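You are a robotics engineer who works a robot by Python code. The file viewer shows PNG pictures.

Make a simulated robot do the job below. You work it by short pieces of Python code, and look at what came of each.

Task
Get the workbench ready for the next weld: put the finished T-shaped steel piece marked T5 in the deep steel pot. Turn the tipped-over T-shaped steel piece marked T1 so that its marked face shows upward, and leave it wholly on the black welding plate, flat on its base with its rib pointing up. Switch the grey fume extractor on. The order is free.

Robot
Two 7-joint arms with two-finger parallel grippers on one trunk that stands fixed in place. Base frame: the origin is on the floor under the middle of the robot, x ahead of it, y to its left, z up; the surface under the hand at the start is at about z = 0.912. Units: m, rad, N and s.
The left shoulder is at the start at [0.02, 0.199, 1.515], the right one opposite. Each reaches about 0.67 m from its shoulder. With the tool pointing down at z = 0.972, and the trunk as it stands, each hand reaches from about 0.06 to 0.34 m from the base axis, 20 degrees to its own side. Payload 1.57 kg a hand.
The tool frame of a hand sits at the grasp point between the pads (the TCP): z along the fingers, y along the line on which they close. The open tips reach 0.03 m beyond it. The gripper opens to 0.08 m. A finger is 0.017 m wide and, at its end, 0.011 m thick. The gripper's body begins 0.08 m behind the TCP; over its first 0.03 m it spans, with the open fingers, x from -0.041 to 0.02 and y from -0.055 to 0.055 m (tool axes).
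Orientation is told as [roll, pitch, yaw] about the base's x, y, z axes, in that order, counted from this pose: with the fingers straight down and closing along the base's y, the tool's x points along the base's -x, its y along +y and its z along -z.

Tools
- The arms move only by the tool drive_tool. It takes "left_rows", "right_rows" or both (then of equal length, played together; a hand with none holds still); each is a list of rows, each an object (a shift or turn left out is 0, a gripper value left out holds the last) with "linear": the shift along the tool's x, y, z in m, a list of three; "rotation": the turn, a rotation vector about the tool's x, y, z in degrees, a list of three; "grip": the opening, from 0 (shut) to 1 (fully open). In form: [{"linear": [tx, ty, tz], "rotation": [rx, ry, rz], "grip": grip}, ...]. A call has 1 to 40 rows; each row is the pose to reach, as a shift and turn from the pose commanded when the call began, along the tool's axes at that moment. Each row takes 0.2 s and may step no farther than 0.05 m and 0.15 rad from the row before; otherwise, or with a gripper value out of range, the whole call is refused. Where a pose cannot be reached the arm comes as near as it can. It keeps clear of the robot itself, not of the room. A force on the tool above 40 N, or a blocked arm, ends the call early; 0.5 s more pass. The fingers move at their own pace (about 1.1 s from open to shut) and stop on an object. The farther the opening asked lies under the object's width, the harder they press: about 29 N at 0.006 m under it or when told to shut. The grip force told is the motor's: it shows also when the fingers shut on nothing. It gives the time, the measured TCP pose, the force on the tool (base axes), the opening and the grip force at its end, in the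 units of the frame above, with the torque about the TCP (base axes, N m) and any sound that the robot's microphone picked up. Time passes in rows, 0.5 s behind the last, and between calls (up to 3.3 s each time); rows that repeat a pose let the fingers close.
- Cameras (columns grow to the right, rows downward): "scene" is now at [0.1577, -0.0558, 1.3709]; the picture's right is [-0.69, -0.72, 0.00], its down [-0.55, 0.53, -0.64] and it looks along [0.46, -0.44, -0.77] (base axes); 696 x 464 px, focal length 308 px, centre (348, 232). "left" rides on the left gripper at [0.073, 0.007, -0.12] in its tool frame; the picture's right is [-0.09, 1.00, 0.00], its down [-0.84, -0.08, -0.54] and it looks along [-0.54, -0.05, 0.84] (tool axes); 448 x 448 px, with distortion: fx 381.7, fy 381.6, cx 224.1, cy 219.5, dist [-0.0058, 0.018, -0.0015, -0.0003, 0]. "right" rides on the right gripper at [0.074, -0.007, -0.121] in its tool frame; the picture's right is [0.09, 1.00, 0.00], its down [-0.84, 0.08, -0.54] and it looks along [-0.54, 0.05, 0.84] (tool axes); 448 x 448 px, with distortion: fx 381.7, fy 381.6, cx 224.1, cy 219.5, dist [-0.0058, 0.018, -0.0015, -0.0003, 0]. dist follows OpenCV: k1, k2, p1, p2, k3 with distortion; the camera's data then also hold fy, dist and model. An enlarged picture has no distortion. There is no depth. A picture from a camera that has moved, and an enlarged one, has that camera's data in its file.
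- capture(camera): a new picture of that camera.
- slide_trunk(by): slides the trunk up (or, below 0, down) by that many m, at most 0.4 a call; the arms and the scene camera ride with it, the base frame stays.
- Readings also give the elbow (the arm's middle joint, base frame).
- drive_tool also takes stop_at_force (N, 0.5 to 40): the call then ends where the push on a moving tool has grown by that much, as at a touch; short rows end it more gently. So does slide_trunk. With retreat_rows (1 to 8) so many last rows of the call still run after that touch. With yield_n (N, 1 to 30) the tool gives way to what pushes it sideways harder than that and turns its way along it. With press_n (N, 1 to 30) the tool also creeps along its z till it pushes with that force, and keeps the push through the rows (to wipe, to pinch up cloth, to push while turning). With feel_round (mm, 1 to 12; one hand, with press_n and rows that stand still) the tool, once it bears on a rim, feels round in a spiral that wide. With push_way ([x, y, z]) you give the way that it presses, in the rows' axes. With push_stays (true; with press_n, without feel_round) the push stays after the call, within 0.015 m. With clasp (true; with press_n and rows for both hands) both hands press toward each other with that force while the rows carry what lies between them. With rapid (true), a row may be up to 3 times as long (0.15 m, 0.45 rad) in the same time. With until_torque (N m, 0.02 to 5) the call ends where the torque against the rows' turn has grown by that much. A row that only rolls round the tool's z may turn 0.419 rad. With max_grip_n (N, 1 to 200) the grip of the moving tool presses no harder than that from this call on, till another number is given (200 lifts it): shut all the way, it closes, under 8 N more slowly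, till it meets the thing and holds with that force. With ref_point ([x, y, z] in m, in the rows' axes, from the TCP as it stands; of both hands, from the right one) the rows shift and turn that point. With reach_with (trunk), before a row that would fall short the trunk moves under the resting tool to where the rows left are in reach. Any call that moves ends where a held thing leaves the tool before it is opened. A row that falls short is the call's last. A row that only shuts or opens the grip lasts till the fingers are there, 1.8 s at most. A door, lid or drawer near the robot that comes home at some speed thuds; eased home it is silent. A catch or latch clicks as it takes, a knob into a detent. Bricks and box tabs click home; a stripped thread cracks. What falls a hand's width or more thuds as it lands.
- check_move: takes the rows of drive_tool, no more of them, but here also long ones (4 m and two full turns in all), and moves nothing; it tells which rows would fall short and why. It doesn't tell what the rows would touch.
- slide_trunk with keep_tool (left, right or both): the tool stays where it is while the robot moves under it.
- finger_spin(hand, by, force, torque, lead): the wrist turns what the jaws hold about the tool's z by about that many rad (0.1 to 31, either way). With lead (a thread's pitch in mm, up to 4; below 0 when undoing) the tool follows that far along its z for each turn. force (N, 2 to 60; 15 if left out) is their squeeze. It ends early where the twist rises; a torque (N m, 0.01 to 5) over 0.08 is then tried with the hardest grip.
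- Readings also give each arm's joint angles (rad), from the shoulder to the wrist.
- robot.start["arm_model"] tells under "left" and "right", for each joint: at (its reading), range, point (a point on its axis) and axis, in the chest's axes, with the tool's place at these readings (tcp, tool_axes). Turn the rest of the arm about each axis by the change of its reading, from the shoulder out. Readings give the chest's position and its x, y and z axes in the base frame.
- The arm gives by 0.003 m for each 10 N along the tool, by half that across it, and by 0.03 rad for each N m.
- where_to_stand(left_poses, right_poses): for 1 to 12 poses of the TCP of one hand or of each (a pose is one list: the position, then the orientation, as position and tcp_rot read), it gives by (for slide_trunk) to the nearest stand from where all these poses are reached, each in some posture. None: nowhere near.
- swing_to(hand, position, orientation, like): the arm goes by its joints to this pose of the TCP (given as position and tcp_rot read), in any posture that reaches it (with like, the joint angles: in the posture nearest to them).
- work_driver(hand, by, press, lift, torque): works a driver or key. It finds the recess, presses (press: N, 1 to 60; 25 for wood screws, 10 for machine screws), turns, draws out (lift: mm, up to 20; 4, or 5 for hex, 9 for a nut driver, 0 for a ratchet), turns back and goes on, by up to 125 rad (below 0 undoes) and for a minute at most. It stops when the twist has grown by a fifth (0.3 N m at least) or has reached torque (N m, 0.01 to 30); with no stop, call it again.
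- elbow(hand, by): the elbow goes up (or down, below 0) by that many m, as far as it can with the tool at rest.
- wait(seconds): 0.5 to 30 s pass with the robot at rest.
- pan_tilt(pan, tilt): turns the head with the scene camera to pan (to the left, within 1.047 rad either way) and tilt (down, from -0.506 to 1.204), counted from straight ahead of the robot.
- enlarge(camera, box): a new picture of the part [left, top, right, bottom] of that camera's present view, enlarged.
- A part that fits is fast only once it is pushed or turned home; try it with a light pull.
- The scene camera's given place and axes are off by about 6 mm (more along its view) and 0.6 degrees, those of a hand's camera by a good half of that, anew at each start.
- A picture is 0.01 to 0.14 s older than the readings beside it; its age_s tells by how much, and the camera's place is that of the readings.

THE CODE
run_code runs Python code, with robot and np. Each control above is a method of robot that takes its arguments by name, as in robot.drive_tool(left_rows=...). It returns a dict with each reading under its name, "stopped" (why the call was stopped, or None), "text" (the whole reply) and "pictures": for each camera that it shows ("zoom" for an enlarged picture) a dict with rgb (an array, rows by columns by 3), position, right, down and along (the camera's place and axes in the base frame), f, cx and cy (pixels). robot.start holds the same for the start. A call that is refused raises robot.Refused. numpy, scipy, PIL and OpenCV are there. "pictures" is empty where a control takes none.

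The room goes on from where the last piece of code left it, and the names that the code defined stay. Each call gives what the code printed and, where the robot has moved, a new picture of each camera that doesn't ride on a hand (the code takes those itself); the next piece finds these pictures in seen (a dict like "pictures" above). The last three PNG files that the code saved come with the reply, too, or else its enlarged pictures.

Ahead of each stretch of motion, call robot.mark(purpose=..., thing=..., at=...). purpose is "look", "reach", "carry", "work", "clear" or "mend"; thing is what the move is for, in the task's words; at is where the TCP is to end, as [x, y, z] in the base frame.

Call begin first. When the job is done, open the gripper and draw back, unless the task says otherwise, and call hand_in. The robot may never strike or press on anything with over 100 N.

Request:
begin()

```text
The code runs in /workdir/runs/start0.
time: 0.0
left_position: [0.3446, -0.0515, 1.4031]
left_tcp_rot: [-0.001, 0.0, 0.001]
left_contact_force: [-0.5, -0.6, 0.8]
left_moment: [0.0, 0.0, -0.01]
left_gripper_width: 0.08
left_grip_force: 0.0
left_joint angles: [1.56, -0.199, -1.063, 1.075, 1.302, -2.011, 1.213]
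left_elbow: [0.2519, 0.1289, 1.5267]
right_position: [0.2861, -0.38, 1.2959]
right_tcp_rot: [0.0, 0.0, 0.0]
right_contact_force: [-0.9, -0.2, 0.8]
right_moment: [0.01, 0.0, 0.0]
right_gripper_width: 0.0802
right_grip_force: 0.0
right_joint angles: [0.497, 1.342, -0.377, 1.831, 1.407, -1.747, 0.342]
right_elbow: [0.0728, -0.4316, 1.4715]
trunk travel left (down, up): [-0.89, 0.35]
chest position: [0.0009, -0.0002, 1.5149]
chest axes: [[1.0, 0.0, 0.0], [0.0, 1.0, 0.0], [0.0, 0.0, 1.0]]
head pan, tilt: [-0.768, 0.88]
at 0 s; pictures: scene
```

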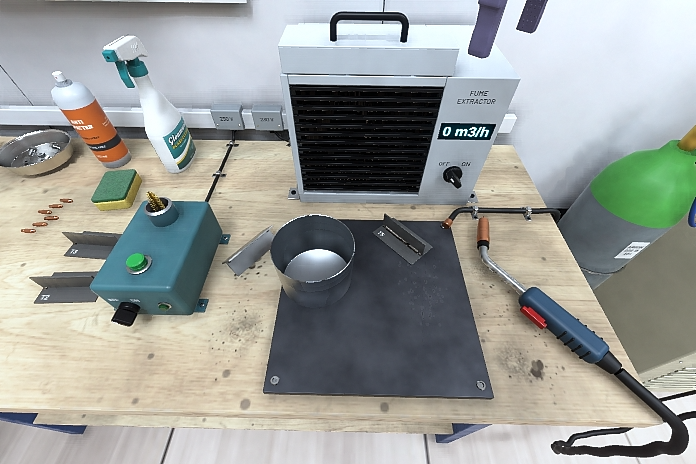

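```python
print(robot.start.keys())
s=robot.start['pictures']['scene']
print({k:v for k,v in s.items() if k!='rgb'})
print(robot.start['arm_model'])
from PIL import Image
def save(p,n): Image.fromarray(p['rgb']).save(n)
z1=robot.enlarge(camera='scene',box=[210,200,330,290])['pictures']['zoom'];save(z1,'z1.png')
z2=robot.enlarge(camera='scene',box=[350,195,470,285])['pictures']['zoom'];save(z2,'z2.png')
z3=robot.enlarge(camera='scene',box=[400,120,520,210])['pictures']['zoom'];save(z3,'z3.png')
print({k:v for k,v in z1.items() if k!='rgb'},z1['rgb'].shape)
```

```text
dict_keys(['stopped', 'text', 'time', 'left_position', 'left_tcp_rot', 'left_contact_force', 'left_moment', 'left_gripper_width', 'left_grip_force', 'left_joint angles', 'left_elbow', 'right_position', 'right_tcp_rot', 'right_contact_force', 'right_moment', 'right_gripper_width', 'right_grip_force', 'right_joint angles', 'right_elbow', 'trunk travel left (down, up)', 'chest position', 'chest axes', 'head pan, tilt', 'pictures', 'arm_model'])
{'position': array([ 0.1577, -0.0558,  1.3709]), 'right': array([-0.6943, -0.7197,  0.    ]), 'down': array([-0.5544,  0.5348, -0.6377]), 'along': array([ 0.459 , -0.4427, -0.7703]), 'f': 307.7, 'cx': 348.0, 'cy': 232.0, 'age_s': 0.054}
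{'left': {'at': [1.56102, -0.19862, -1.06256, 1.07477, 1.30149, -2.0101, 1.21231], 'range': [[-1.15192, 2.96706], [-0.40143, 2.56563], [-2.56563, 2.56563], [0.03491, 2.51327], [-2.86234, 2.86234], [-2.00713, 2.00713], [-3.00197, 3.00197]], 'point': [[0.02, 0.1378, 0.0], [0.02, 0.1989, 0.0], [0.0903, 0.1848, -0.0007], [0.2501, 0.1293, 0.0105], [0.2973, 0.0756, 0.0342], [0.3453, -0.0516, 0.098], [0.3452, -0.0516, 0.043]], 'axis': [[0.0, -1.0, 0.0], [0.0098, 0.0, 1.0], [-0.9803, 0.1973, 0.0096], [-0.1046, -0.4771, -0.8726], [-0.3192, 0.8471, -0.4249], [-0.9358, -0.3526, 0.0], [0.0002, -0.0004, 1.0]], 'slides': [False, False, False, False, False, False, False], 'tcp': [0.3452, -0.0515, -0.112], 'tool_axes': [[-1.0, -0.0019, 0.0002], [-0.0019, 1.0, 0.0004], [-0.0002, 0.0004, -1.0]]}, 'right': {'at': [0.49759, 1.34181, -0.37734, 1.8312, 1.40726, -1.74795, 0.34261], 'range': [[-1.15192, 2.96706], [-0.40143, 2.56563], [-2.56563, 2.56563], [0.03491, 2.51327], [-2.86234, 2.86234], [-2.00713, 2.00713], [-3.00197, 3.00197]], 'point': [[0.02, -0.1378, 0.0], [0.02, -0.1989, 0.0], [0.0278, -0.2688, -0.0143], [0.0718, -0.4297, -0.0443], [0.1467, -0.4304, -0.0361], [0.2859, -0.3806, -0.0098], [0.2859, -0.3806, -0.0648]], 'axis': [[0.0, -1.0, 0.0], [-0.8788, 0.0, -0.4773], [0.1083, -0.9739, -0.1994], [-0.1084, -0.211, 0.9715], [0.927, 0.3316, 0.1755], [0.3367, -0.9416, 0.0006], [-0.0005, -0.0008, -1.0]], 'slides': [False, False, False, False, False, False, False], 'tcp': [0.2858, -0.3807, -0.2198], 'tool_axes': [[-1.0, -0.0009, 0.0005], [-0.0009, 1.0, -0.0008], [-0.0005, -0.0008, -1.0]]}}
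{'position': array([ 0.1577, -0.0558,  1.3709]), 'right': array([-0.6943, -0.7197,  0.    ]), 'down': array([-0.5544,  0.5348, -0.6377]), 'along': array([ 0.459 , -0.4427, -0.7703]), 'f': 1586.2, 'cx': 750.1, 'cy': 165.0, 'age_s': 0.054} (464, 696, 3)
at 0 s; pictures: z1.png, z2.png, z3.png
```

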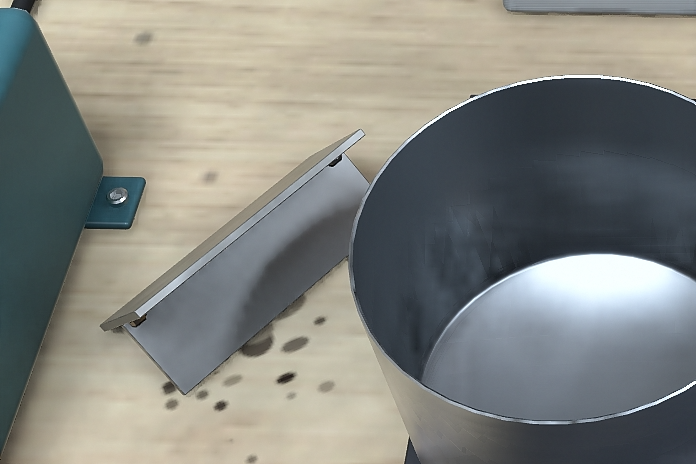

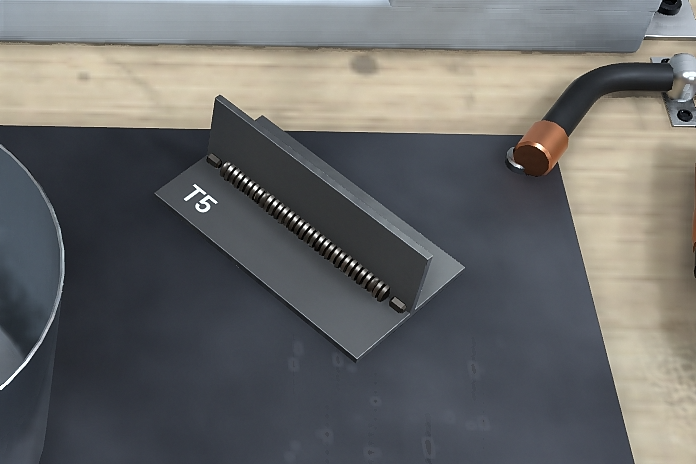

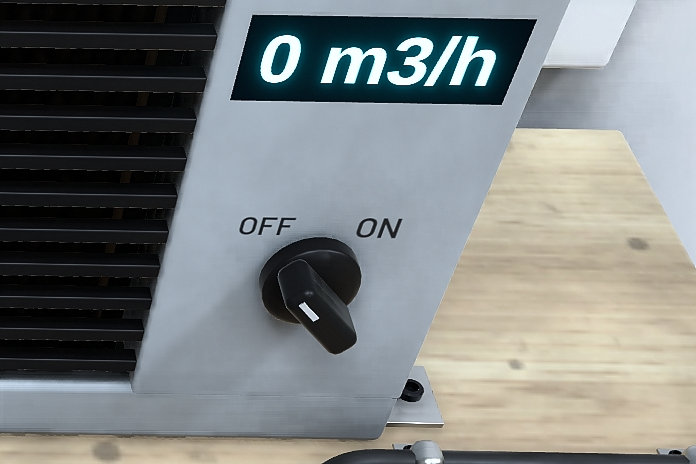

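```python
L0=robot.capture(camera='left')['pictures']['left'];save(L0,'l.png')
R0=robot.capture(camera='right')['pictures']['right'];save(R0,'r.png')
z4=robot.enlarge(camera='scene',box=[10,200,190,330])['pictures']['zoom'];save(z4,'z4.png')
print({k:v for k,v in L0.items() if k!='rgb'})
print({k:v for k,v in R0.items() if k!='rgb'})
```

```text
{'position': array([ 0.2736, -0.0453,  1.5231]), 'right': array([9.130e-02, 9.958e-01, 4.000e-04]), 'down': array([ 0.8371, -0.0771,  0.5415]), 'along': array([ 0.5392, -0.0492, -0.8407]), 'f': 381.7, 'cx': 224.1, 'cy': 219.5, 'fy': 381.6, 'dist': array([-0.0058,  0.018 , -0.0015, -0.0003,  0.    ]), 'model': 'radial', 'age_s': 0.047}
{'position': array([ 0.2135, -0.3875,  1.4158]), 'right': array([-0.0936,  0.9956, -0.0013]), 'down': array([0.8365, 0.0793, 0.5422]), 'along': array([ 0.5399,  0.0497, -0.8403]), 'f': 381.7, 'cx': 224.1, 'cy': 219.5, 'fy': 381.6, 'dist': array([-0.0058,  0.018 , -0.0015, -0.0003,  0.    ]), 'model': 'radial', 'age_s': 0.037}
at 0 s; pictures: l.png, r.png, z4.png
```

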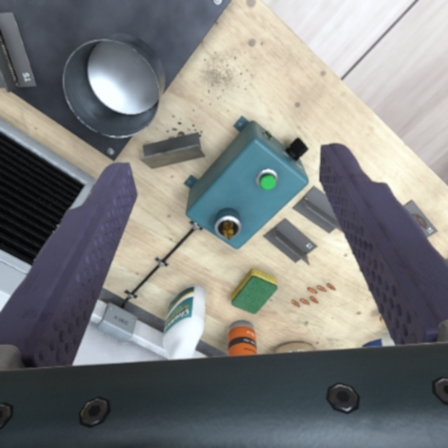

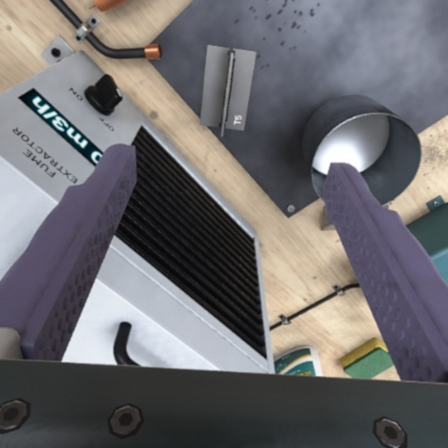

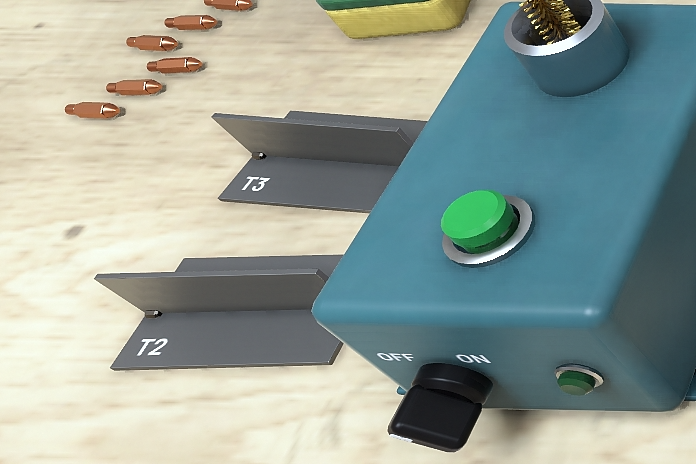

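```python
zl1=robot.enlarge(camera='left',box=[130,110,220,200])['pictures']['zoom'];save(zl1,'zl1.png')
zl2=robot.enlarge(camera='left',box=[358,170,448,260])['pictures']['zoom'];save(zl2,'zl2.png')
zr1=robot.enlarge(camera='right',box=[60,55,150,145])['pictures']['zoom'];save(zr1,'zr1.png')
print({k:v for k,v in zl1.items() if k!='rgb'},zl1['rgb'].shape)
```

```text
{'position': array([ 0.2736, -0.0453,  1.5231]), 'right': array([9.130e-02, 9.958e-01, 4.000e-04]), 'down': array([ 0.8371, -0.0771,  0.5415]), 'along': array([ 0.5392, -0.0492, -0.8407]), 'f': 1900.5, 'cx': 468.5, 'cy': 544.9, 'age_s': 0.047} (448, 448, 3)
at 0 s; pictures: zl1.png, zl2.png, zr1.png
```

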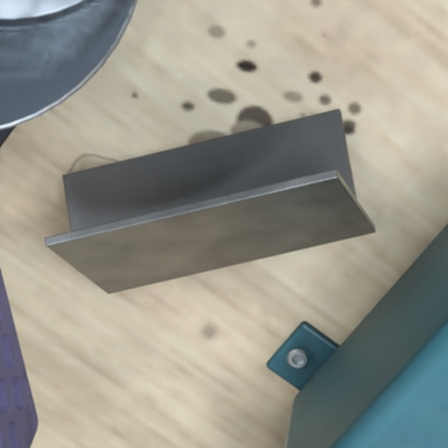

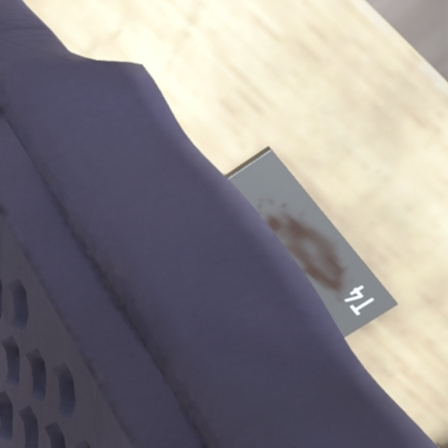

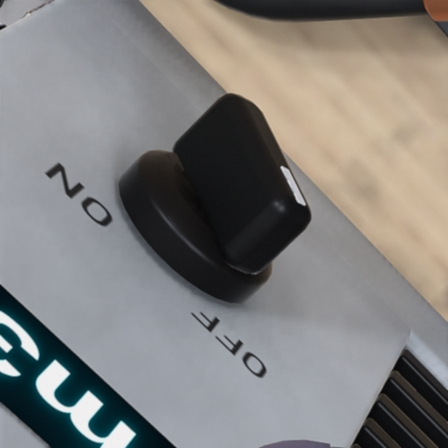

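```python
import cv2
np.set_printoptions(precision=4,suppress=True)
def ray(p,u,v):
    fy=p.get('fy',p['f'])
    x=(u-p['cx'])/p['f'];y=(v-p['cy'])/fy
    if 'dist' in p:
        K=np.array([[p['f'],0,p['cx']],[0,fy,p['cy']],[0,0,1]])
        x,y=cv2.undistortPoints(np.array([[[u,v]]],float),K,np.array(p['dist']))[0,0]
    d=p['along']+x*p['right']+y*p['down']
    return np.array(p['position']),d/np.linalg.norm(d)
def onz(p,u,v,z):
    o,d=ray(p,u,v);return o+d*(z-o[2])/d[2]
def tri(*obs):
    A=np.zeros((3,3));b=np.zeros(3);rs=[ray(*o) for o in obs]
    for o,d in rs:
        M=np.eye(3)-np.outer(d,d);A+=M;b+=M@o
    X=np.linalg.solve(A,b)
    return X,[round(float(np.linalg.norm(np.cross(X-o,d))),4) for o,d in rs]
def proj(p,X):
    d=np.array(X)-p['position'];z=d@p['along']
    return np.array([p['cx']+p['f']*(d@p['right'])/z,p['cy']+p.get('fy',p['f'])*(d@p['down'])/z])
print('top far',tri((z1,362,132),(zl1,46,241)))
print('top near',tri((z1,138,314),(zl1,337,174)))
print('bot near',tri((z1,101,326),(zl1,375,231)))
print('rib near',tri((z1,185,394),(zl1,340,110)))
for n,(u,v) in dict(bf=(109,293),bn=(375,231),rf=(63,176),rn=(340,110)).items(): print(n,onz(zl1,u,v,0.914))
zr2=robot.enlarge(camera='right',box=[175,35,285,145])['pictures']['zoom'];save(zr2,'zr2.png')
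zr3=robot.enlarge(camera='right',box=[275,80,435,240])['pictures']['zoom'];save(zr3,'zr3.png')
zl3=robot.enlarge(camera='left',box=[40,20,190,170])['pictures']['zoom'];save(zl3,'zl3.png')
```

```text
top far (array([ 0.5088, -0.2056,  0.956 ]), [0.0023, 0.0023])
top near (array([ 0.4948, -0.1101,  0.9561]), [0.003, 0.003])
bot near (array([ 0.5328, -0.1041,  0.9149]), [0.0029, 0.0029])
rib near (array([ 0.4887, -0.1105,  0.9152]), [0.0029, 0.0029])
bf [ 0.5479 -0.197   0.914 ]
bn [ 0.5332 -0.1013  0.914 ]
rf [ 0.5036 -0.2042  0.914 ]
rn [ 0.4892 -0.1077  0.914 ]
at 0 s; pictures: zr2.png, zr3.png, zl3.png
```

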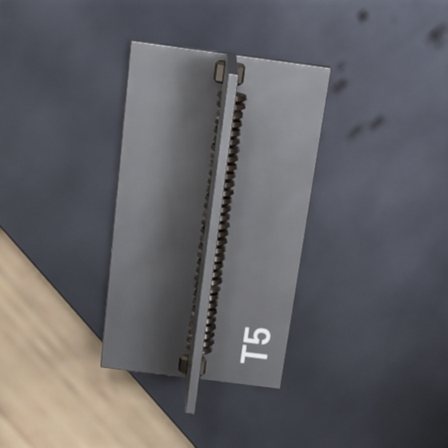

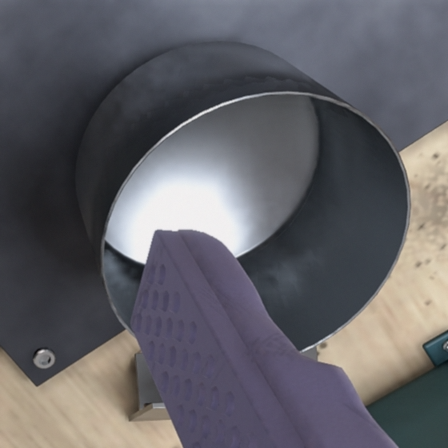

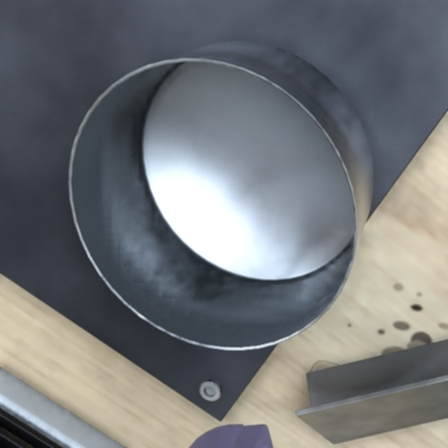

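```python
from scipy.optimize import least_squares
S=s
print('T5')
T5c={}
for n,a,b in [('b far +y',(155,193),(280,387)),('b near +y',(356,358),(331,68)),('b near -y',(465,267),(132,41)),('b far -y',(262,116),(101,366)),('rib far',(219,96),(190,412)),('rib near',(431,256),(233,74))]:
    r=tri((z2,*a),(zr2,*b));T5c[n]=r[0];print(n,r)
print('plate corner',tri((zr3,37,386),(zl3,221,421)), tri((zr3,37,386),(zl3,221,421),(z1,471,95)))
print('plate screw',tri((zr3,44,358),(zl3,209,391)))
rim=[(zl3,[(70,180),(85,120),(130,74),(190,59),(250,72),(310,113),(347,175),(355,230),(340,293),(290,337),(235,348),(170,332),(110,285),(80,235)]),
(zr3,[(102,260),(115,200),(160,142),(220,104),(285,93),(350,108),(395,150),(410,205),(395,265),(350,322)]),
(z1,[(351,260),(372,182),(440,117),(510,86),(590,76),(660,86),(580,422),(480,405),(400,360),(660,404)])]
def res(q):
    r=[]
    for p,pts in rim:
        for u,v in pts:
            X=onz(p,u,v,q[2]);r.append(np.hypot(X[0]-q[0],X[1]-q[1])-q[3])
    return r
o=least_squares(res,[.4,-.22,1.0,.07]);print('rim',o.x,np.round(o.fun,4))
for u,v in [(263,392),(494,398),(450,222),(301,218)]: print(onz(S,u,v,0.918))
z5=robot.enlarge(camera='scene',box=[240,190,540,410])['pictures']['zoom'];save(z5,'z5.png')
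z6=robot.enlarge(camera='scene',box=[260,0,560,220])['pictures']['zoom'];save(z6,'z6.png')
zr4=robot.enlarge(camera='right',box=[0,0,200,200])['pictures']['zoom'];save(zr4,'zr4.png')
```

```text
T5
b far +y (array([ 0.3884, -0.345 ,  0.9243]), [0.0024, 0.0024])
b near +y (array([ 0.2918, -0.3417,  0.9238]), [0.0032, 0.0032])
b near -y (array([ 0.2899, -0.4005,  0.9224]), [0.0029, 0.0029])
b far -y (array([ 0.3875, -0.4038,  0.9219]), [0.0022, 0.0022])
rib far (array([ 0.3877, -0.3745,  0.955 ]), [0.0019, 0.0019])
rib near (array([ 0.2907, -0.3713,  0.9547]), [0.0028, 0.0028])
plate corner (array([ 0.5261, -0.2586,  0.9137]), [0.0017, 0.0017]) (array([ 0.5237, -0.2594,  0.9198]), [0.0028, 0.0027, 0.0027])
plate screw (array([ 0.5054, -0.2593,  0.9179]), [0.0019, 0.0019])
rim [ 0.3893 -0.2064  1.0097  0.0623] [-0.0028 -0.0027 -0.0019 -0.0009 -0.0001  0.0015  0.002   0.0019  0.003
  0.0018  0.0004 -0.0012 -0.0024 -0.0026 -0.0003  0.0013  0.0023  0.0037
  0.0033  0.0028  0.0021  0.0013 -0.0001 -0.0016 -0.0018 -0.0001  0.0003
  0.0009  0.0014  0.002  -0.0026 -0.0051 -0.0045 -0.0014]
[ 0.3067 -0.0417  0.918 ]
[ 0.0888 -0.2573  0.918 ]
[ 0.3069 -0.4779  0.918 ]
[ 0.5183 -0.274   0.918 ]
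at 0 s; pictures: z5.png, z6.png, zr4.png
```

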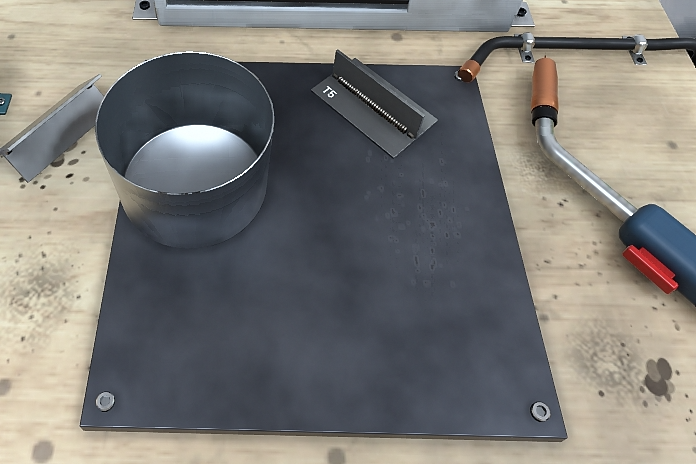

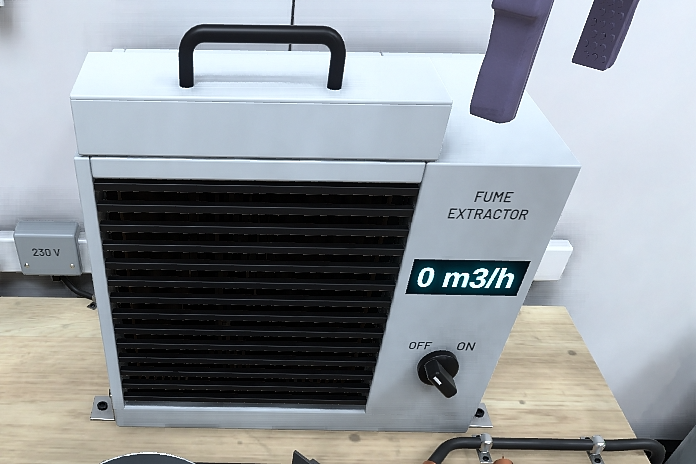

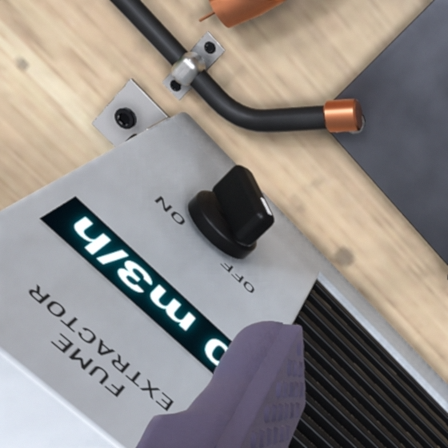

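```python
print('mark top',tri((z3,302,304),(zr1,301,204)))
print('mark bot',tri((z3,316,320),(zr1,284,168)))
print('OFF O',tri((z3,247,226),(zr1,254,366)))
print('ON O',tri((z3,367,228),(zr1,96,212)))
for n,a,b in [('disp BR',(502,104),(76,197)),('disp TR',(537,19),(41,218)),('grill BR',(132,391),(319,274)),('foot screw',(412,388),(125,117)),('ext BR',(380,437),(184,112))]:
    print(n,tri((z3,*a),(zr4,*b)))
print('copper',tri((z2,541,140),(zr4,342,115)))
zk=robot.enlarge(camera='scene',box=[430,158,478,194])['pictures']['zoom']
zrk=robot.enlarge(camera='right',box=[75,65,135,125])['pictures']['zoom']
def gam(p,n,g=0.5): Image.fromarray((255*(p['rgb']/255.)**g).astype(np.uint8)).save(n)
gam(zk,'zk.png');gam(zrk,'zrk.png')
print(zk['f'],zrk['f'])
```

```text
mark top (array([ 0.3349, -0.487 ,  1.0038]), [0.0017, 0.0017])
mark bot (array([ 0.3299, -0.492 ,  0.9964]), [0.0019, 0.0019])
OFF O (array([ 0.3679, -0.4967,  1.0139]), [0.0014, 0.0014])
ON O (array([ 0.3378, -0.5276,  1.0132]), [0.0016, 0.0016])
disp BR (array([ 0.3172, -0.5494,  1.0643]), [0.0013, 0.0013])
disp TR (array([ 0.3171, -0.5493,  1.0956]), [0.0013, 0.0013])
grill BR (array([ 0.3869, -0.4778,  0.9325]), [0.0014, 0.0014])
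foot screw (array([ 0.3175, -0.5863,  0.9094]), [0.0027, 0.0027])
ext BR (array([ 0.3122, -0.5546,  0.9065]), [0.0025, 0.0025])
copper (array([ 0.3027, -0.464 ,  0.9291]), [0.0036, 0.0036])
3965.6 2849.4
at 0 s; pictures: zk.png, zrk.png
```

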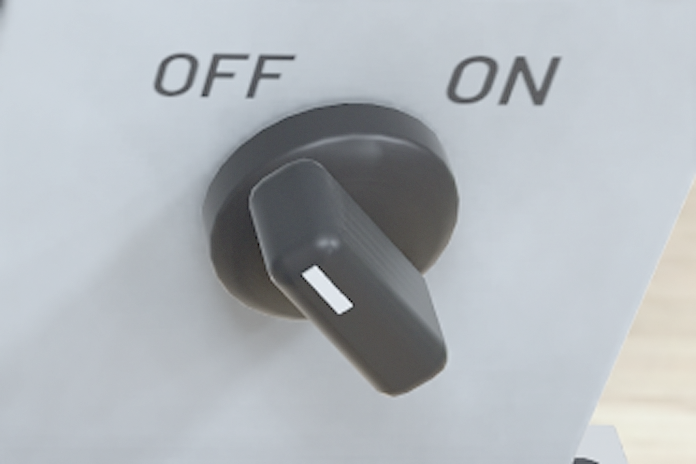

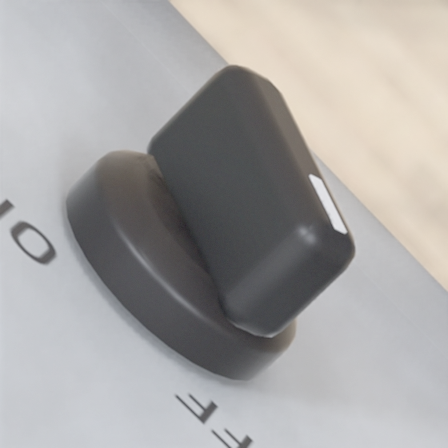

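```python
from scipy.spatial.transform import Rotation as Ro, Slerp
AM=robot.start['arm_model']
RB=np.diag([-1.,1,-1])
def rpy2R(r): return Ro.from_euler('xyz',r).as_matrix()@RB
def R2rpy(R): return Ro.from_matrix(R@RB).as_euler('xyz')
def rv(v): return cv2.Rodrigues(np.array(v,float))[0]
def fk(h,q,cz=1.515):
    m=AM[h];R=np.eye(3);t=np.zeros(3);pts=[];axs=[]
    for i in range(7):
        p=np.array(m['point'][i]);a=np.array(m['axis'][i]);a=a/np.linalg.norm(a)
        pts.append(R@p+t);axs.append(R@a)
        Ri=rv(a*(q[i]-m['at'][i]));t=t+R@(p-Ri@p);R=R@Ri
    off=np.array([0,0,cz])
    return R@np.array(m['tcp'])+t+off,R@np.array(m['tool_axes']).T,np.array(pts)+off,np.array(axs)
def ik(h,P,R,cz,q0,it=60):
    rg=np.array(AM[h]['range']);q=np.clip(np.array(q0,float),rg[:,0],rg[:,1])
    for k in range(it):
        p,Rq,pts,axs=fk(h,q,cz)
        e=np.r_[P-p,0.25*Ro.from_matrix(R@Rq.T).as_rotvec()]
        if np.linalg.norm(e)<2e-4:break
        J=np.vstack([np.cross(axs,p-pts).T,0.25*axs.T])
        dq=J.T@np.linalg.solve(J@J.T+1e-4*np.eye(6),e)
        bl=((q<=rg[:,0]+1e-6)&(dq<0))|((q>=rg[:,1]-1e-6)&(dq>0))
        if bl.any():
            J[:,bl]=0;dq=J.T@np.linalg.solve(J@J.T+1e-4*np.eye(6),e)
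        dq*=min(1,0.4/np.abs(dq).max()) if np.abs(dq).max()>0 else 1
        q=np.clip(q+dq,rg[:,0],rg[:,1])
    return q,np.linalg.norm(e)
print(fk('right',robot.start['right_joint angles'])[:2])
z7=robot.enlarge(camera='scene',box=[80,180,320,340])['pictures']['zoom'];save(z7,'z7.png')
zl4=robot.enlarge(camera='left',box=[125,80,325,280])['pictures']['zoom'];save(zl4,'zl4.png')
z8=robot.enlarge(camera='scene',box=[450,0,570,80])['pictures']['zoom'];save(z8,'z8.png')
```

```text
(array([ 0.2859, -0.3808,  1.2951]), array([[-1.    , -0.0011,  0.0002],
       [-0.0011,  1.    , -0.0008],
       [-0.0002, -0.0008, -1.    ]]))
at 0 s; pictures: z7.png, zl4.png, z8.png
```

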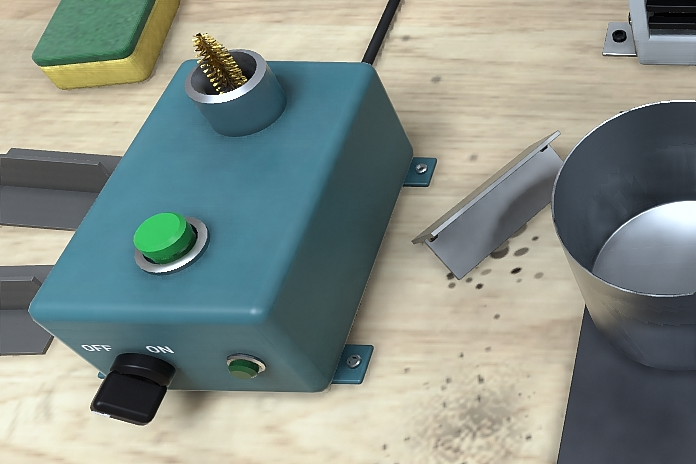

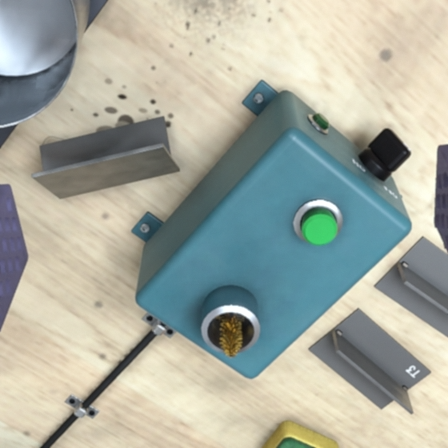

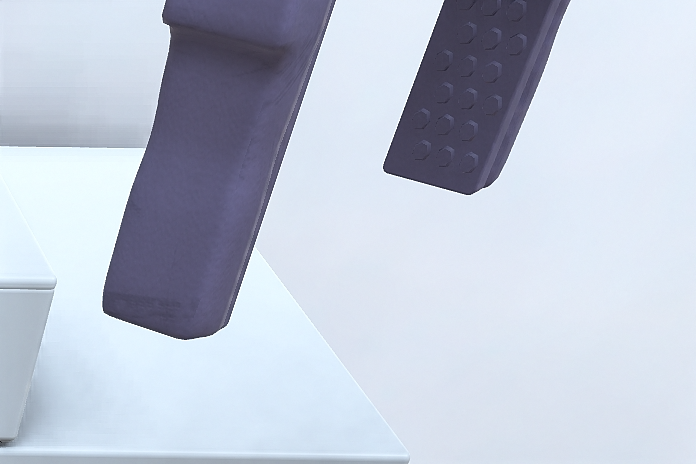

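```python
def tag(c,*ps):
    for p in ps:p['cam']=c
tag('scene',S,z1,z2,z3,z4,z5,z6,z7,z8,zk);tag('left',L0,zl1,zl2,zl3,zl4);tag('right',R0,zr1,zr2,zr3,zr4,zrk)
OBS={
't1_topfar':[(z1,362,132),(zl1,46,241)],'t1_topnear':[(z1,138,314),(zl1,337,174)],'t1_botnear':[(z1,101,326),(zl1,375,231)],'t1_ribnear':[(z1,185,394),(zl1,340,110)],
't5_a':[(z2,155,193),(zr2,280,387)],'t5_b':[(z2,356,358),(zr2,331,68)],'t5_c':[(z2,465,267),(zr2,132,42)],'t5_d':[(z2,262,116),(zr2,101,366)],'t5_rf':[(z2,219,96),(zr2,190,412)],'t5_rn':[(z2,431,256),(zr2,233,74)],
'pl_corner':[(zr3,37,386),(zl3,221,421),(z1,471,95)],'pl_screw':[(zr3,44,358),(zl3,209,391)],
'mk_top':[(zk,309,269),(zrk,341,233)],'mk_bot':[(zk,346,310),(zrk,315,176)],'offO':[(z3,247,226),(zr1,254,366)],'onO':[(zk,473,80),(zrk,33,243)],
'dBR':[(z3,502,104),(zr4,76,197)],'dTR':[(z3,537,19),(zr4,41,218)],'gBR':[(z3,132,391),(zr4,319,274)],'foot':[(z3,412,386),(zr4,124,119)],
'box_s1':[(z7,421,168),(zl4,145,229)],'box_s2':[(z7,353,361),(zl4,259,98)],'green':[(z7,160,231),(zl4,320,229)],'box_t1':[(z7,437,157),(zl4,131,231)],'box_t2':[(z7,373,345),(zl4,242,102)],
}
CORR={c:np.zeros(6) for c in ['scene','left','right']}
def cor(p,C=None):
    c=(C or CORR)[p['cam']];M=np.array([p['right'],p['down'],p['along']]).T
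    M2=M@rv(c[:3]);q=dict(p);q['position']=p['position']+M@c[3:];q['right'],q['down'],q['along']=M2.T;return q
CONS=[]
def ba(verbose=True):
    global PT
    names=list(OBS);X0=np.array([tri(*[(cor(p),u,v) for p,u,v in OBS[n]])[0] for n in names])
    def f(x):
        C={'scene':x[:6],'left':x[6:12],'right':x[12:18]};P=dict(zip(names,x[18:].reshape(-1,3)));r=[]
        cc={}
        for n in names:
            for p,u,v in OBS[n]:
                if id(p) not in cc: cc[id(p)]=cor(p,C)
                r+=list((proj(cc[id(p)],P[n])-[u,v])/1.3)
        r+=list(x[:3]/0.009)+list(x[3:6]/np.array([.005,.005,.008]))
        for k in(6,12): r+=list(x[k:k+3]/0.005)+list(x[k+3:k+6]/np.array([.003,.003,.004]))
        for c in CONS: r+=list(np.atleast_1d(c(P,C)))
        return np.array(r)
    o=least_squares(f,np.r_[CORR['scene'],CORR['left'],CORR['right'],X0.ravel()],x_scale=0.003,loss='soft_l1',f_scale=2)
    CORR.update(scene=o.x[:6],left=o.x[6:12],right=o.x[12:18]);PT=dict(zip(names,o.x[18:].reshape(-1,3)))
    print(CORR,'cost',o.cost)
    if verbose:
        for n in names: print(n,PT[n],[round(float(np.linalg.norm(proj(cor(p),PT[n])-[u,v])),1) for p,u,v in OBS[n]])
CONS.append(lambda P,C:[(P['t5_a'][2]-P[k][2])/0.0005 for k in('t5_b','t5_c','t5_d')]+[(P['t5_rf'][2]-P['t5_rn'][2])/.0005,(P['t1_topfar'][2]-P['t1_topnear'][2])/.0005,(P['box_s1'][2]-P['box_s2'][2])/.0005,(P['box_t1'][2]-P['box_t2'][2])/.0005,(P['t1_botnear'][2]-0.9145)/.003]+list((P['dBR']-P['dTR'])[:2]/.0005))
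ba()
for a,b in [('t5_a','t5_b'),('t5_c','t5_d'),('t5_b','t5_c'),('t5_a','t5_d'),('t5_rf','t5_rn'),('t1_topfar','t1_topnear'),('t1_topnear','t1_botnear')]: print(a,b,np.linalg.norm(PT[a]-PT[b]))
def res(q):
    r=[]
    for p,pts in rim:
        pc=cor(p)
        for u,v in pts:
            X=onz(pc,u,v,q[2]);r.append(np.hypot(X[0]-q[0],X[1]-q[1])-q[3])
    return r
o=least_squares(res,[.4,-.22,1.0,.07]);print('rim',o.x,np.round(o.fun,4))
print('box top near',tri((cor(z7),262,314),(cor(zl4),293,131)),'far',tri((cor(z7),368,66),(cor(zl4),138,297)))
```

```text
{'scene': array([ 0.0005,  0.0015, -0.0074, -0.0006,  0.0009, -0.0079]), 'left': array([ 0.0009, -0.0019, -0.0012, -0.0013, -0.0004, -0.0004]), 'right': array([-0.0045,  0.0011,  0.0033,  0.0003,  0.0008,  0.0013])} cost 4.6579855252546665
t1_topfar [ 0.5079 -0.2056  0.9562] [0.5, 0.4]
t1_topnear [ 0.4936 -0.1095  0.9562] [0.4, 0.4]
t1_botnear [ 0.5318 -0.1036  0.9141] [0.3, 0.4]
t1_ribnear [ 0.4882 -0.1103  0.9133] [0.0, 0.0]
t5_a [ 0.389  -0.3441  0.9262] [0.3, 0.2]
t5_b [ 0.2919 -0.3408  0.9262] [0.7, 0.5]
t5_c [ 0.29   -0.3992  0.9263] [0.6, 0.4]
t5_d [ 0.3873 -0.4024  0.926 ] [0.7, 0.5]
t5_rf [ 0.388  -0.3735  0.9579] [0.2, 0.2]
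t5_rn [ 0.2908 -0.3703  0.9579] [0.2, 0.1]
pl_corner [ 0.523  -0.259   0.9228] [0.1, 0.4, 0.2]
pl_screw [ 0.5028 -0.2596  0.9265] [0.2, 0.2]
mk_top [ 0.3342 -0.484   1.0104] [0.8, 0.8]
mk_bot [ 0.3289 -0.4889  1.0031] [0.7, 0.6]
offO [ 0.3668 -0.4938  1.0201] [0.3, 0.2]
onO [ 0.3364 -0.5235  1.0208] [0.0, 0.0]
dBR [ 0.3155 -0.544   1.0727] [0.4, 0.6]
dTR [ 0.3155 -0.5439  1.1036] [0.2, 0.4]
gBR [ 0.386  -0.4755  0.938 ] [0.8, 1.1]
foot [ 0.3171 -0.5816  0.9188] [0.3, 0.4]
box_s1 [ 0.5769 -0.1364  0.9178] [0.3, 0.3]
box_s2 [ 0.4792 -0.0393  0.9178] [0.2, 0.2]
green [ 0.5386 -0.0063  1.0155] [0.1, 0.2]
box_t1 [ 0.5781 -0.1484  0.9175] [0.4, 0.5]
box_t2 [ 0.481  -0.052   0.9174] [0.1, 0.1]
t5_a t5_b 0.0971134650573487
t5_c t5_d 0.09733236039295759
t5_b t5_c 0.05840971416659093
t5_a t5_d 0.05831177017353908
t5_rf t5_rn 0.09726343701574394
t1_topfar t1_topnear 0.09709882948434102
t1_topnear t1_botnear 0.05712170514863426
rim [ 0.3885 -0.206   1.0118  0.062 ] [-0.0002 -0.0003 -0.0002 -0.0002 -0.0003  0.0003  0.0001 -0.0003  0.0009
  0.0004 -0.0001 -0.0005 -0.0005 -0.0002  0.0003  0.0005  0.0001  0.0006
 -0.0002 -0.0004 -0.0003  0.0003  0.0006  0.0009 -0.0002  0.0003 -0.0004
 -0.0004 -0.0002  0.0006  0.0007 -0.0017 -0.0014  0.0014]
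box top near (array([ 0.4759, -0.0207,  0.9968]), [0.0007, 0.0007]) far (array([ 0.5872, -0.1365,  1.004 ]), [0.0, 0.0])
at 0 s; pictures: none, as the robot has not moved
```

```python
bot=[(zl3,[(143,150),(153,100),(159,205),(200,255),(270,279),(325,266),(352,240)]),(z1,[(422,380),(450,315),(520,268),(600,253),(690,270)]),(zr3,[(318,130),(305,195),(265,243),(110,244),(140,263)])]
def fitc(obs,q0):
    def res(q):
        r=[]
        for p,pts in obs:
            pc=cor(p)
            for u,v in pts:
                X=onz(pc,u,v,q[2]);r.append(np.hypot(X[0]-q[0],X[1]-q[1])-q[3])
        return r
    o=least_squares(res,q0);return o.x,np.round(o.fun,4)
print(fitc(bot,[.39,-.2,.93,.06]))
def U(v): v=np.array(v,float);return v/np.linalg.norm(v)
def frame(z,y):
    z=U(z);y=U(y-z*(z@y));return np.array([np.cross(y,z),y,z]).T
Z=np.array([0,0,1.])
fa=U((PT['gBR']-PT['dBR'])*[1,1,0]);n=np.array([fa[1],-fa[0],0]);print('face dir',fa,n,[PT[k]@n for k in('gBR','dBR','offO','onO','mk_top','mk_bot')])
def onplane(p,u,v,nn,dd):
    o,d=ray(cor(p),u,v);return o+d*(dd-o@nn)/(d@nn)
def rect(p,dd,name,c=(-0.112,0.998),half=0.04,N=640):
    g=np.linspace(-half,half,N);A,B=np.meshgrid(c[0]-g,c[1]-g)
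    X=A[...,None]*fa+B[...,None]*Z+dd*n;pc=cor(p);d=X-pc['position'];zz=d@pc['along']
    u=pc['cx']+pc['f']*(d@pc['right'])/zz;v=pc['cy']+pc['f']*(d@pc['down'])/zz
    im=cv2.remap((255*(p['rgb']/255.)**.5).astype(np.uint8),u.astype(np.float32),v.astype(np.float32),cv2.INTER_LINEAR)
    return im
dF=PT['offO']@n;dM=PT['mk_top']@n
print([(PT[k]@fa,PT[k][2]) for k in('mk_top','mk_bot','offO','onO')])
Image.fromarray(np.hstack([rect(zk,dF,''),rect(zk,dM,'')])).save('k1.png')
Image.fromarray(np.hstack([rect(zr1,dF,''),rect(zr1,dM,'')])).save('k2.png')
```

```text
(array([ 0.3884, -0.2055,  0.9282,  0.0559]), array([ 0.    ,  0.0002, -0.001 , -0.0004, -0.0006,  0.0006,  0.0006,
       -0.0008,  0.0008, -0.0004, -0.0008,  0.0019, -0.0007, -0.0002,
        0.0007, -0.    , -0.0001]))
face dir [ 0.7168  0.6973 -0.    ] [ 0.6973 -0.7168  0.    ] [np.float64(0.609941164254918), np.float64(0.609941164254918), np.float64(0.6097045383367345), np.float64(0.6098043837040144), np.float64(0.5799373418429994), np.float64(0.5797661558978673)]
[(np.float64(-0.09791526487140466), np.float64(1.0103555586257316)), (np.float64(-0.10517768604222455), np.float64(1.0030788152344372)), (np.float64(-0.08135829733869392), np.float64(1.0201302911611658)), (np.float64(-0.12385452134951362), np.float64(1.0207530424704068))]
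at 0 s; pictures: k1.png, k2.png
```

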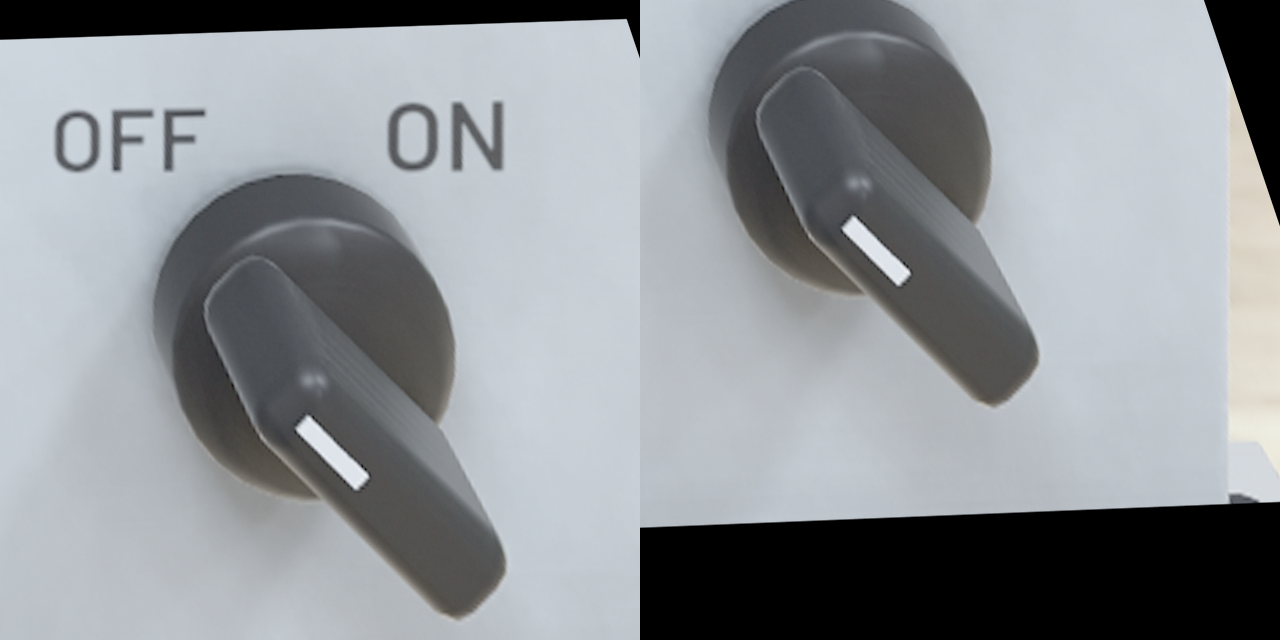

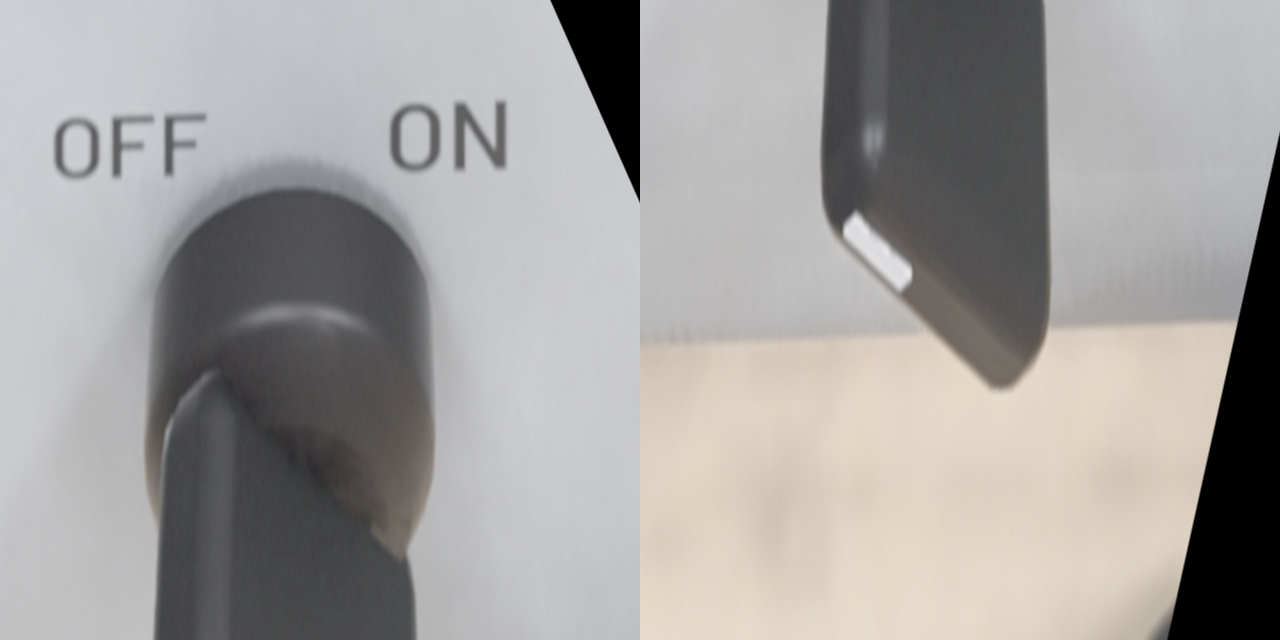

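```python
rad=np.radians
def az(d): return np.array([np.cos(rad(d)),np.sin(rad(d)),0])
def pose(P,R): return [float(x) for x in np.r_[P,R2rpy(R)]]
print([ (round(X@n,4),round(X@fa,4)) for X in [onz(cor(z5),u,v,0.9225) for u,v in [(80,426),(567,438),(479,67)]]+[PT['pl_corner']]])
W,Lg,TH,RH=0.0583,0.0972,0.0039,0.0317
def t1frame():
    a=U((PT['t1_topnear']-PT['t1_topfar'])*[1,1,0]);h=np.cross(Z,a);i=rad(49.4)
    w=h*np.cos(i)+Z*np.sin(i);r=h*np.sin(i)-Z*np.cos(i)
    return (PT['t1_topnear']+PT['t1_topfar'])/2,np.array([w,a,r]).T   # origin: middle of held edge
E1,F1=t1frame();print(E1,np.linalg.det(F1))
def t1grip(beta,depth=0.015,shift=0.0):
    b=np.array([np.cos(rad(beta)),np.sin(rad(beta)),0]);z=-b;x=np.array([np.sin(rad(beta)),-np.cos(rad(beta)),0]);y=np.cross(z,x)
    tip=np.array([-depth,shift-0.5*depth*np.tan(rad(beta)),0]);return tip+0.03*b,np.array([x,y,z]).T
ZP=0.9225
def t1place(C,psi,al,dz=0):
    h=az(psi);w=h*np.cos(rad(al))+Z*np.sin(rad(al));r=Z*np.cos(rad(al))-h*np.sin(rad(al));a=np.cross(Z,h)
    far=np.array([C[0],C[1],ZP+dz])-h*W/2
    return far+w*W+r*TH/2,np.array([w,a,r]).T
def comp(A,B): return A[0]+A[1]@B[0],A[1]@B[1]
def boxpts(x,y,z,k=6): return np.array(np.meshgrid(np.linspace(*x,k),np.linspace(*y,k),np.linspace(*z,k))).reshape(3,-1).T
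def gpts(op):
    o=op/2
    return dict(tip=np.vstack([boxpts((-.0085,.0085),(s*o,s*(o+.011)),(0,.03),3) for s in(1,-1)]),fing=np.vstack([boxpts((-.016,.016),(s*o,s*(o+.02)),(-.08,-.01),5) for s in(1,-1)]),body=boxpts((-.041,.02),(-.055,.055),(-.11,-.08),8),back=boxpts((-.045,.045),(-.055,.055),(-.24,-.11),8),cam=boxpts((.03,.098),(-.03,.03),(-.145,-.105)))
POT=np.array([0.3885,-0.206])
def dbox(X,lo,hi):
    Y=np.c_[X@n,X@fa,X[:,2]];d=np.maximum(np.array(lo)-Y,Y-np.array(hi));return np.linalg.norm(np.maximum(d,0),axis=1)+np.minimum(d.max(1),0)
def dpot(X):
    d=np.c_[np.linalg.norm(X[:,:2]-POT,axis=1)-0.063,X[:,2]-1.013];return np.linalg.norm(np.maximum(d,0),axis=1)+np.minimum(d.max(1),0)
OB=dict(pot=dpot,box=lambda X:dbox(X,(.343,.318,.9),(.51,.44,1.003)),ext=lambda X:dbox(X,(.608,-.17,.9),(.85,.2,1.26)),tab=lambda X:X[:,2]-ZP)
def clear(P,R,op,extra=None):
    out={};g=gpts(op)
    if extra is not None:g['load']=extra
    for k,f in OB.items(): out[k]=min((round(float(f(P+v@R.T).min()),3),m) for m,v in g.items())
    return out
for be in(25,30,35,40,45):
    G=t1grip(be,shift=0.005);P,R=comp((E1,F1),G);print(be,P,clear(P,R,.03),robot.where_to_stand(left_poses=[pose(P,R)])['text'])
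    for psi in(44,70,90):
        P,R=comp(t1place((0.255,-0.235),psi,32),G);print('   ',psi,P,clear(P,R,.004),robot.where_to_stand(left_poses=[pose(P,R)])['text'])
```

```text
[(np.float64(0.2379), np.float64(0.1892)), (np.float64(0.2426), np.float64(-0.1183)), (np.float64(0.555), np.float64(-0.1189)), (np.float64(0.5503), np.float64(0.1943))]
[ 0.5008 -0.1576  0.9562] 1.0
25 [ 0.4908 -0.1447  0.9655] {'pot': (0.0, 'body'), 'box': (0.036, 'fing'), 'ext': (0.142, 'tip'), 'tab': (0.003, 'tip')} by: -0.4
    44 [ 0.2664 -0.2042  0.9615] {'pot': (-0.002, 'cam'), 'box': (0.087, 'back'), 'ext': (0.231, 'cam'), 'tab': (0.012, 'tip')} by: -0.4
    70 [ 0.2518 -0.2023  0.9615] {'pot': (0.053, 'cam'), 'box': (0.141, 'cam'), 'ext': (0.257, 'tip'), 'tab': (0.012, 'tip')} by: -0.4
    90 [ 0.2408 -0.2054  0.9615] {'pot': (0.065, 'tip'), 'box': (0.189, 'cam'), 'ext': (0.259, 'tip'), 'tab': (0.012, 'tip')} by: -0.2
30 [ 0.4914 -0.1431  0.9645] {'pot': (0.005, 'back'), 'box': (0.033, 'body'), 'ext': (0.142, 'tip'), 'tab': (0.002, 'tip')} by: -0.4
    44 [ 0.2647 -0.2039  0.9609] {'pot': (0.009, 'cam'), 'box': (0.105, 'back'), 'ext': (0.244, 'cam'), 'tab': (0.011, 'tip')} by: -0.4
    70 [ 0.25   -0.2028  0.9609] {'pot': (0.059, 'tip'), 'box': (0.153, 'cam'), 'ext': (0.257, 'tip'), 'tab': (0.011, 'tip')} by: -0.5
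    90 [ 0.2393 -0.2064  0.9609] {'pot': (0.064, 'tip'), 'box': (0.201, 'cam'), 'ext': (0.259, 'tip'), 'tab': (0.011, 'tip')} by: -0.2
35 [ 0.4921 -0.1417  0.9635] {'pot': (0.012, 'back'), 'box': (0.024, 'body'), 'ext': (0.141, 'tip'), 'tab': (0.002, 'tip')} by: -0.4
    44 [ 0.2629 -0.2038  0.9601] {'pot': (0.019, 'cam'), 'box': (0.111, 'cam'), 'ext': (0.254, 'tip'), 'tab': (0.011, 'tip')} by: -0.4
    70 [ 0.2484 -0.2035  0.9601] {'pot': (0.059, 'tip'), 'box': (0.164, 'cam'), 'ext': (0.257, 'tip'), 'tab': (0.011, 'tip')} by: -0.2
    90 [ 0.238  -0.2076  0.9601] {'pot': (0.064, 'tip'), 'box': (0.214, 'cam'), 'ext': (0.259, 'tip'), 'tab': (0.011, 'tip')} by: -0.2
40 [ 0.493  -0.1405  0.9623] {'pot': (0.022, 'cam'), 'box': (0.014, 'body'), 'ext': (0.141, 'tip'), 'tab': (0.001, 'tip')} by: -0.4
    44 [ 0.2612 -0.204   0.9593] {'pot': (0.03, 'cam'), 'box': (0.116, 'cam'), 'ext': (0.254, 'tip'), 'tab': (0.009, 'body')} by: -0.3
    70 [ 0.247  -0.2044  0.9593] {'pot': (0.058, 'tip'), 'box': (0.175, 'cam'), 'ext': (0.257, 'tip'), 'tab': (0.009, 'body')} by: -0.2
    90 [ 0.237  -0.209   0.9593] {'pot': (0.063, 'tip'), 'box': (0.228, 'cam'), 'ext': (0.259, 'tip'), 'tab': (0.009, 'body')} by: -0.2
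45 [ 0.494  -0.1397  0.9609] {'pot': (0.025, 'fing'), 'box': (0.005, 'body'), 'ext': (0.14, 'tip'), 'tab': (0.001, 'tip')} by: -0.4
    44 [ 0.2596 -0.2045  0.9583] {'pot': (0.041, 'cam'), 'box': (0.124, 'cam'), 'ext': (0.253, 'tip'), 'tab': (0.004, 'body')} by: -0.3
    70 [ 0.2458 -0.2056  0.9583] {'pot': (0.057, 'tip'), 'box': (0.186, 'cam'), 'ext': (0.256, 'tip'), 'tab': (0.004, 'body')} by: -0.2
    90 [ 0.2363 -0.2105  0.9583] {'pot': (0.062, 'tip'), 'box': (0.241, 'cam'), 'ext': (0.259, 'tip'), 'tab': (0.004, 'body')} by: -0.2
at 0 s; pictures: scene
```

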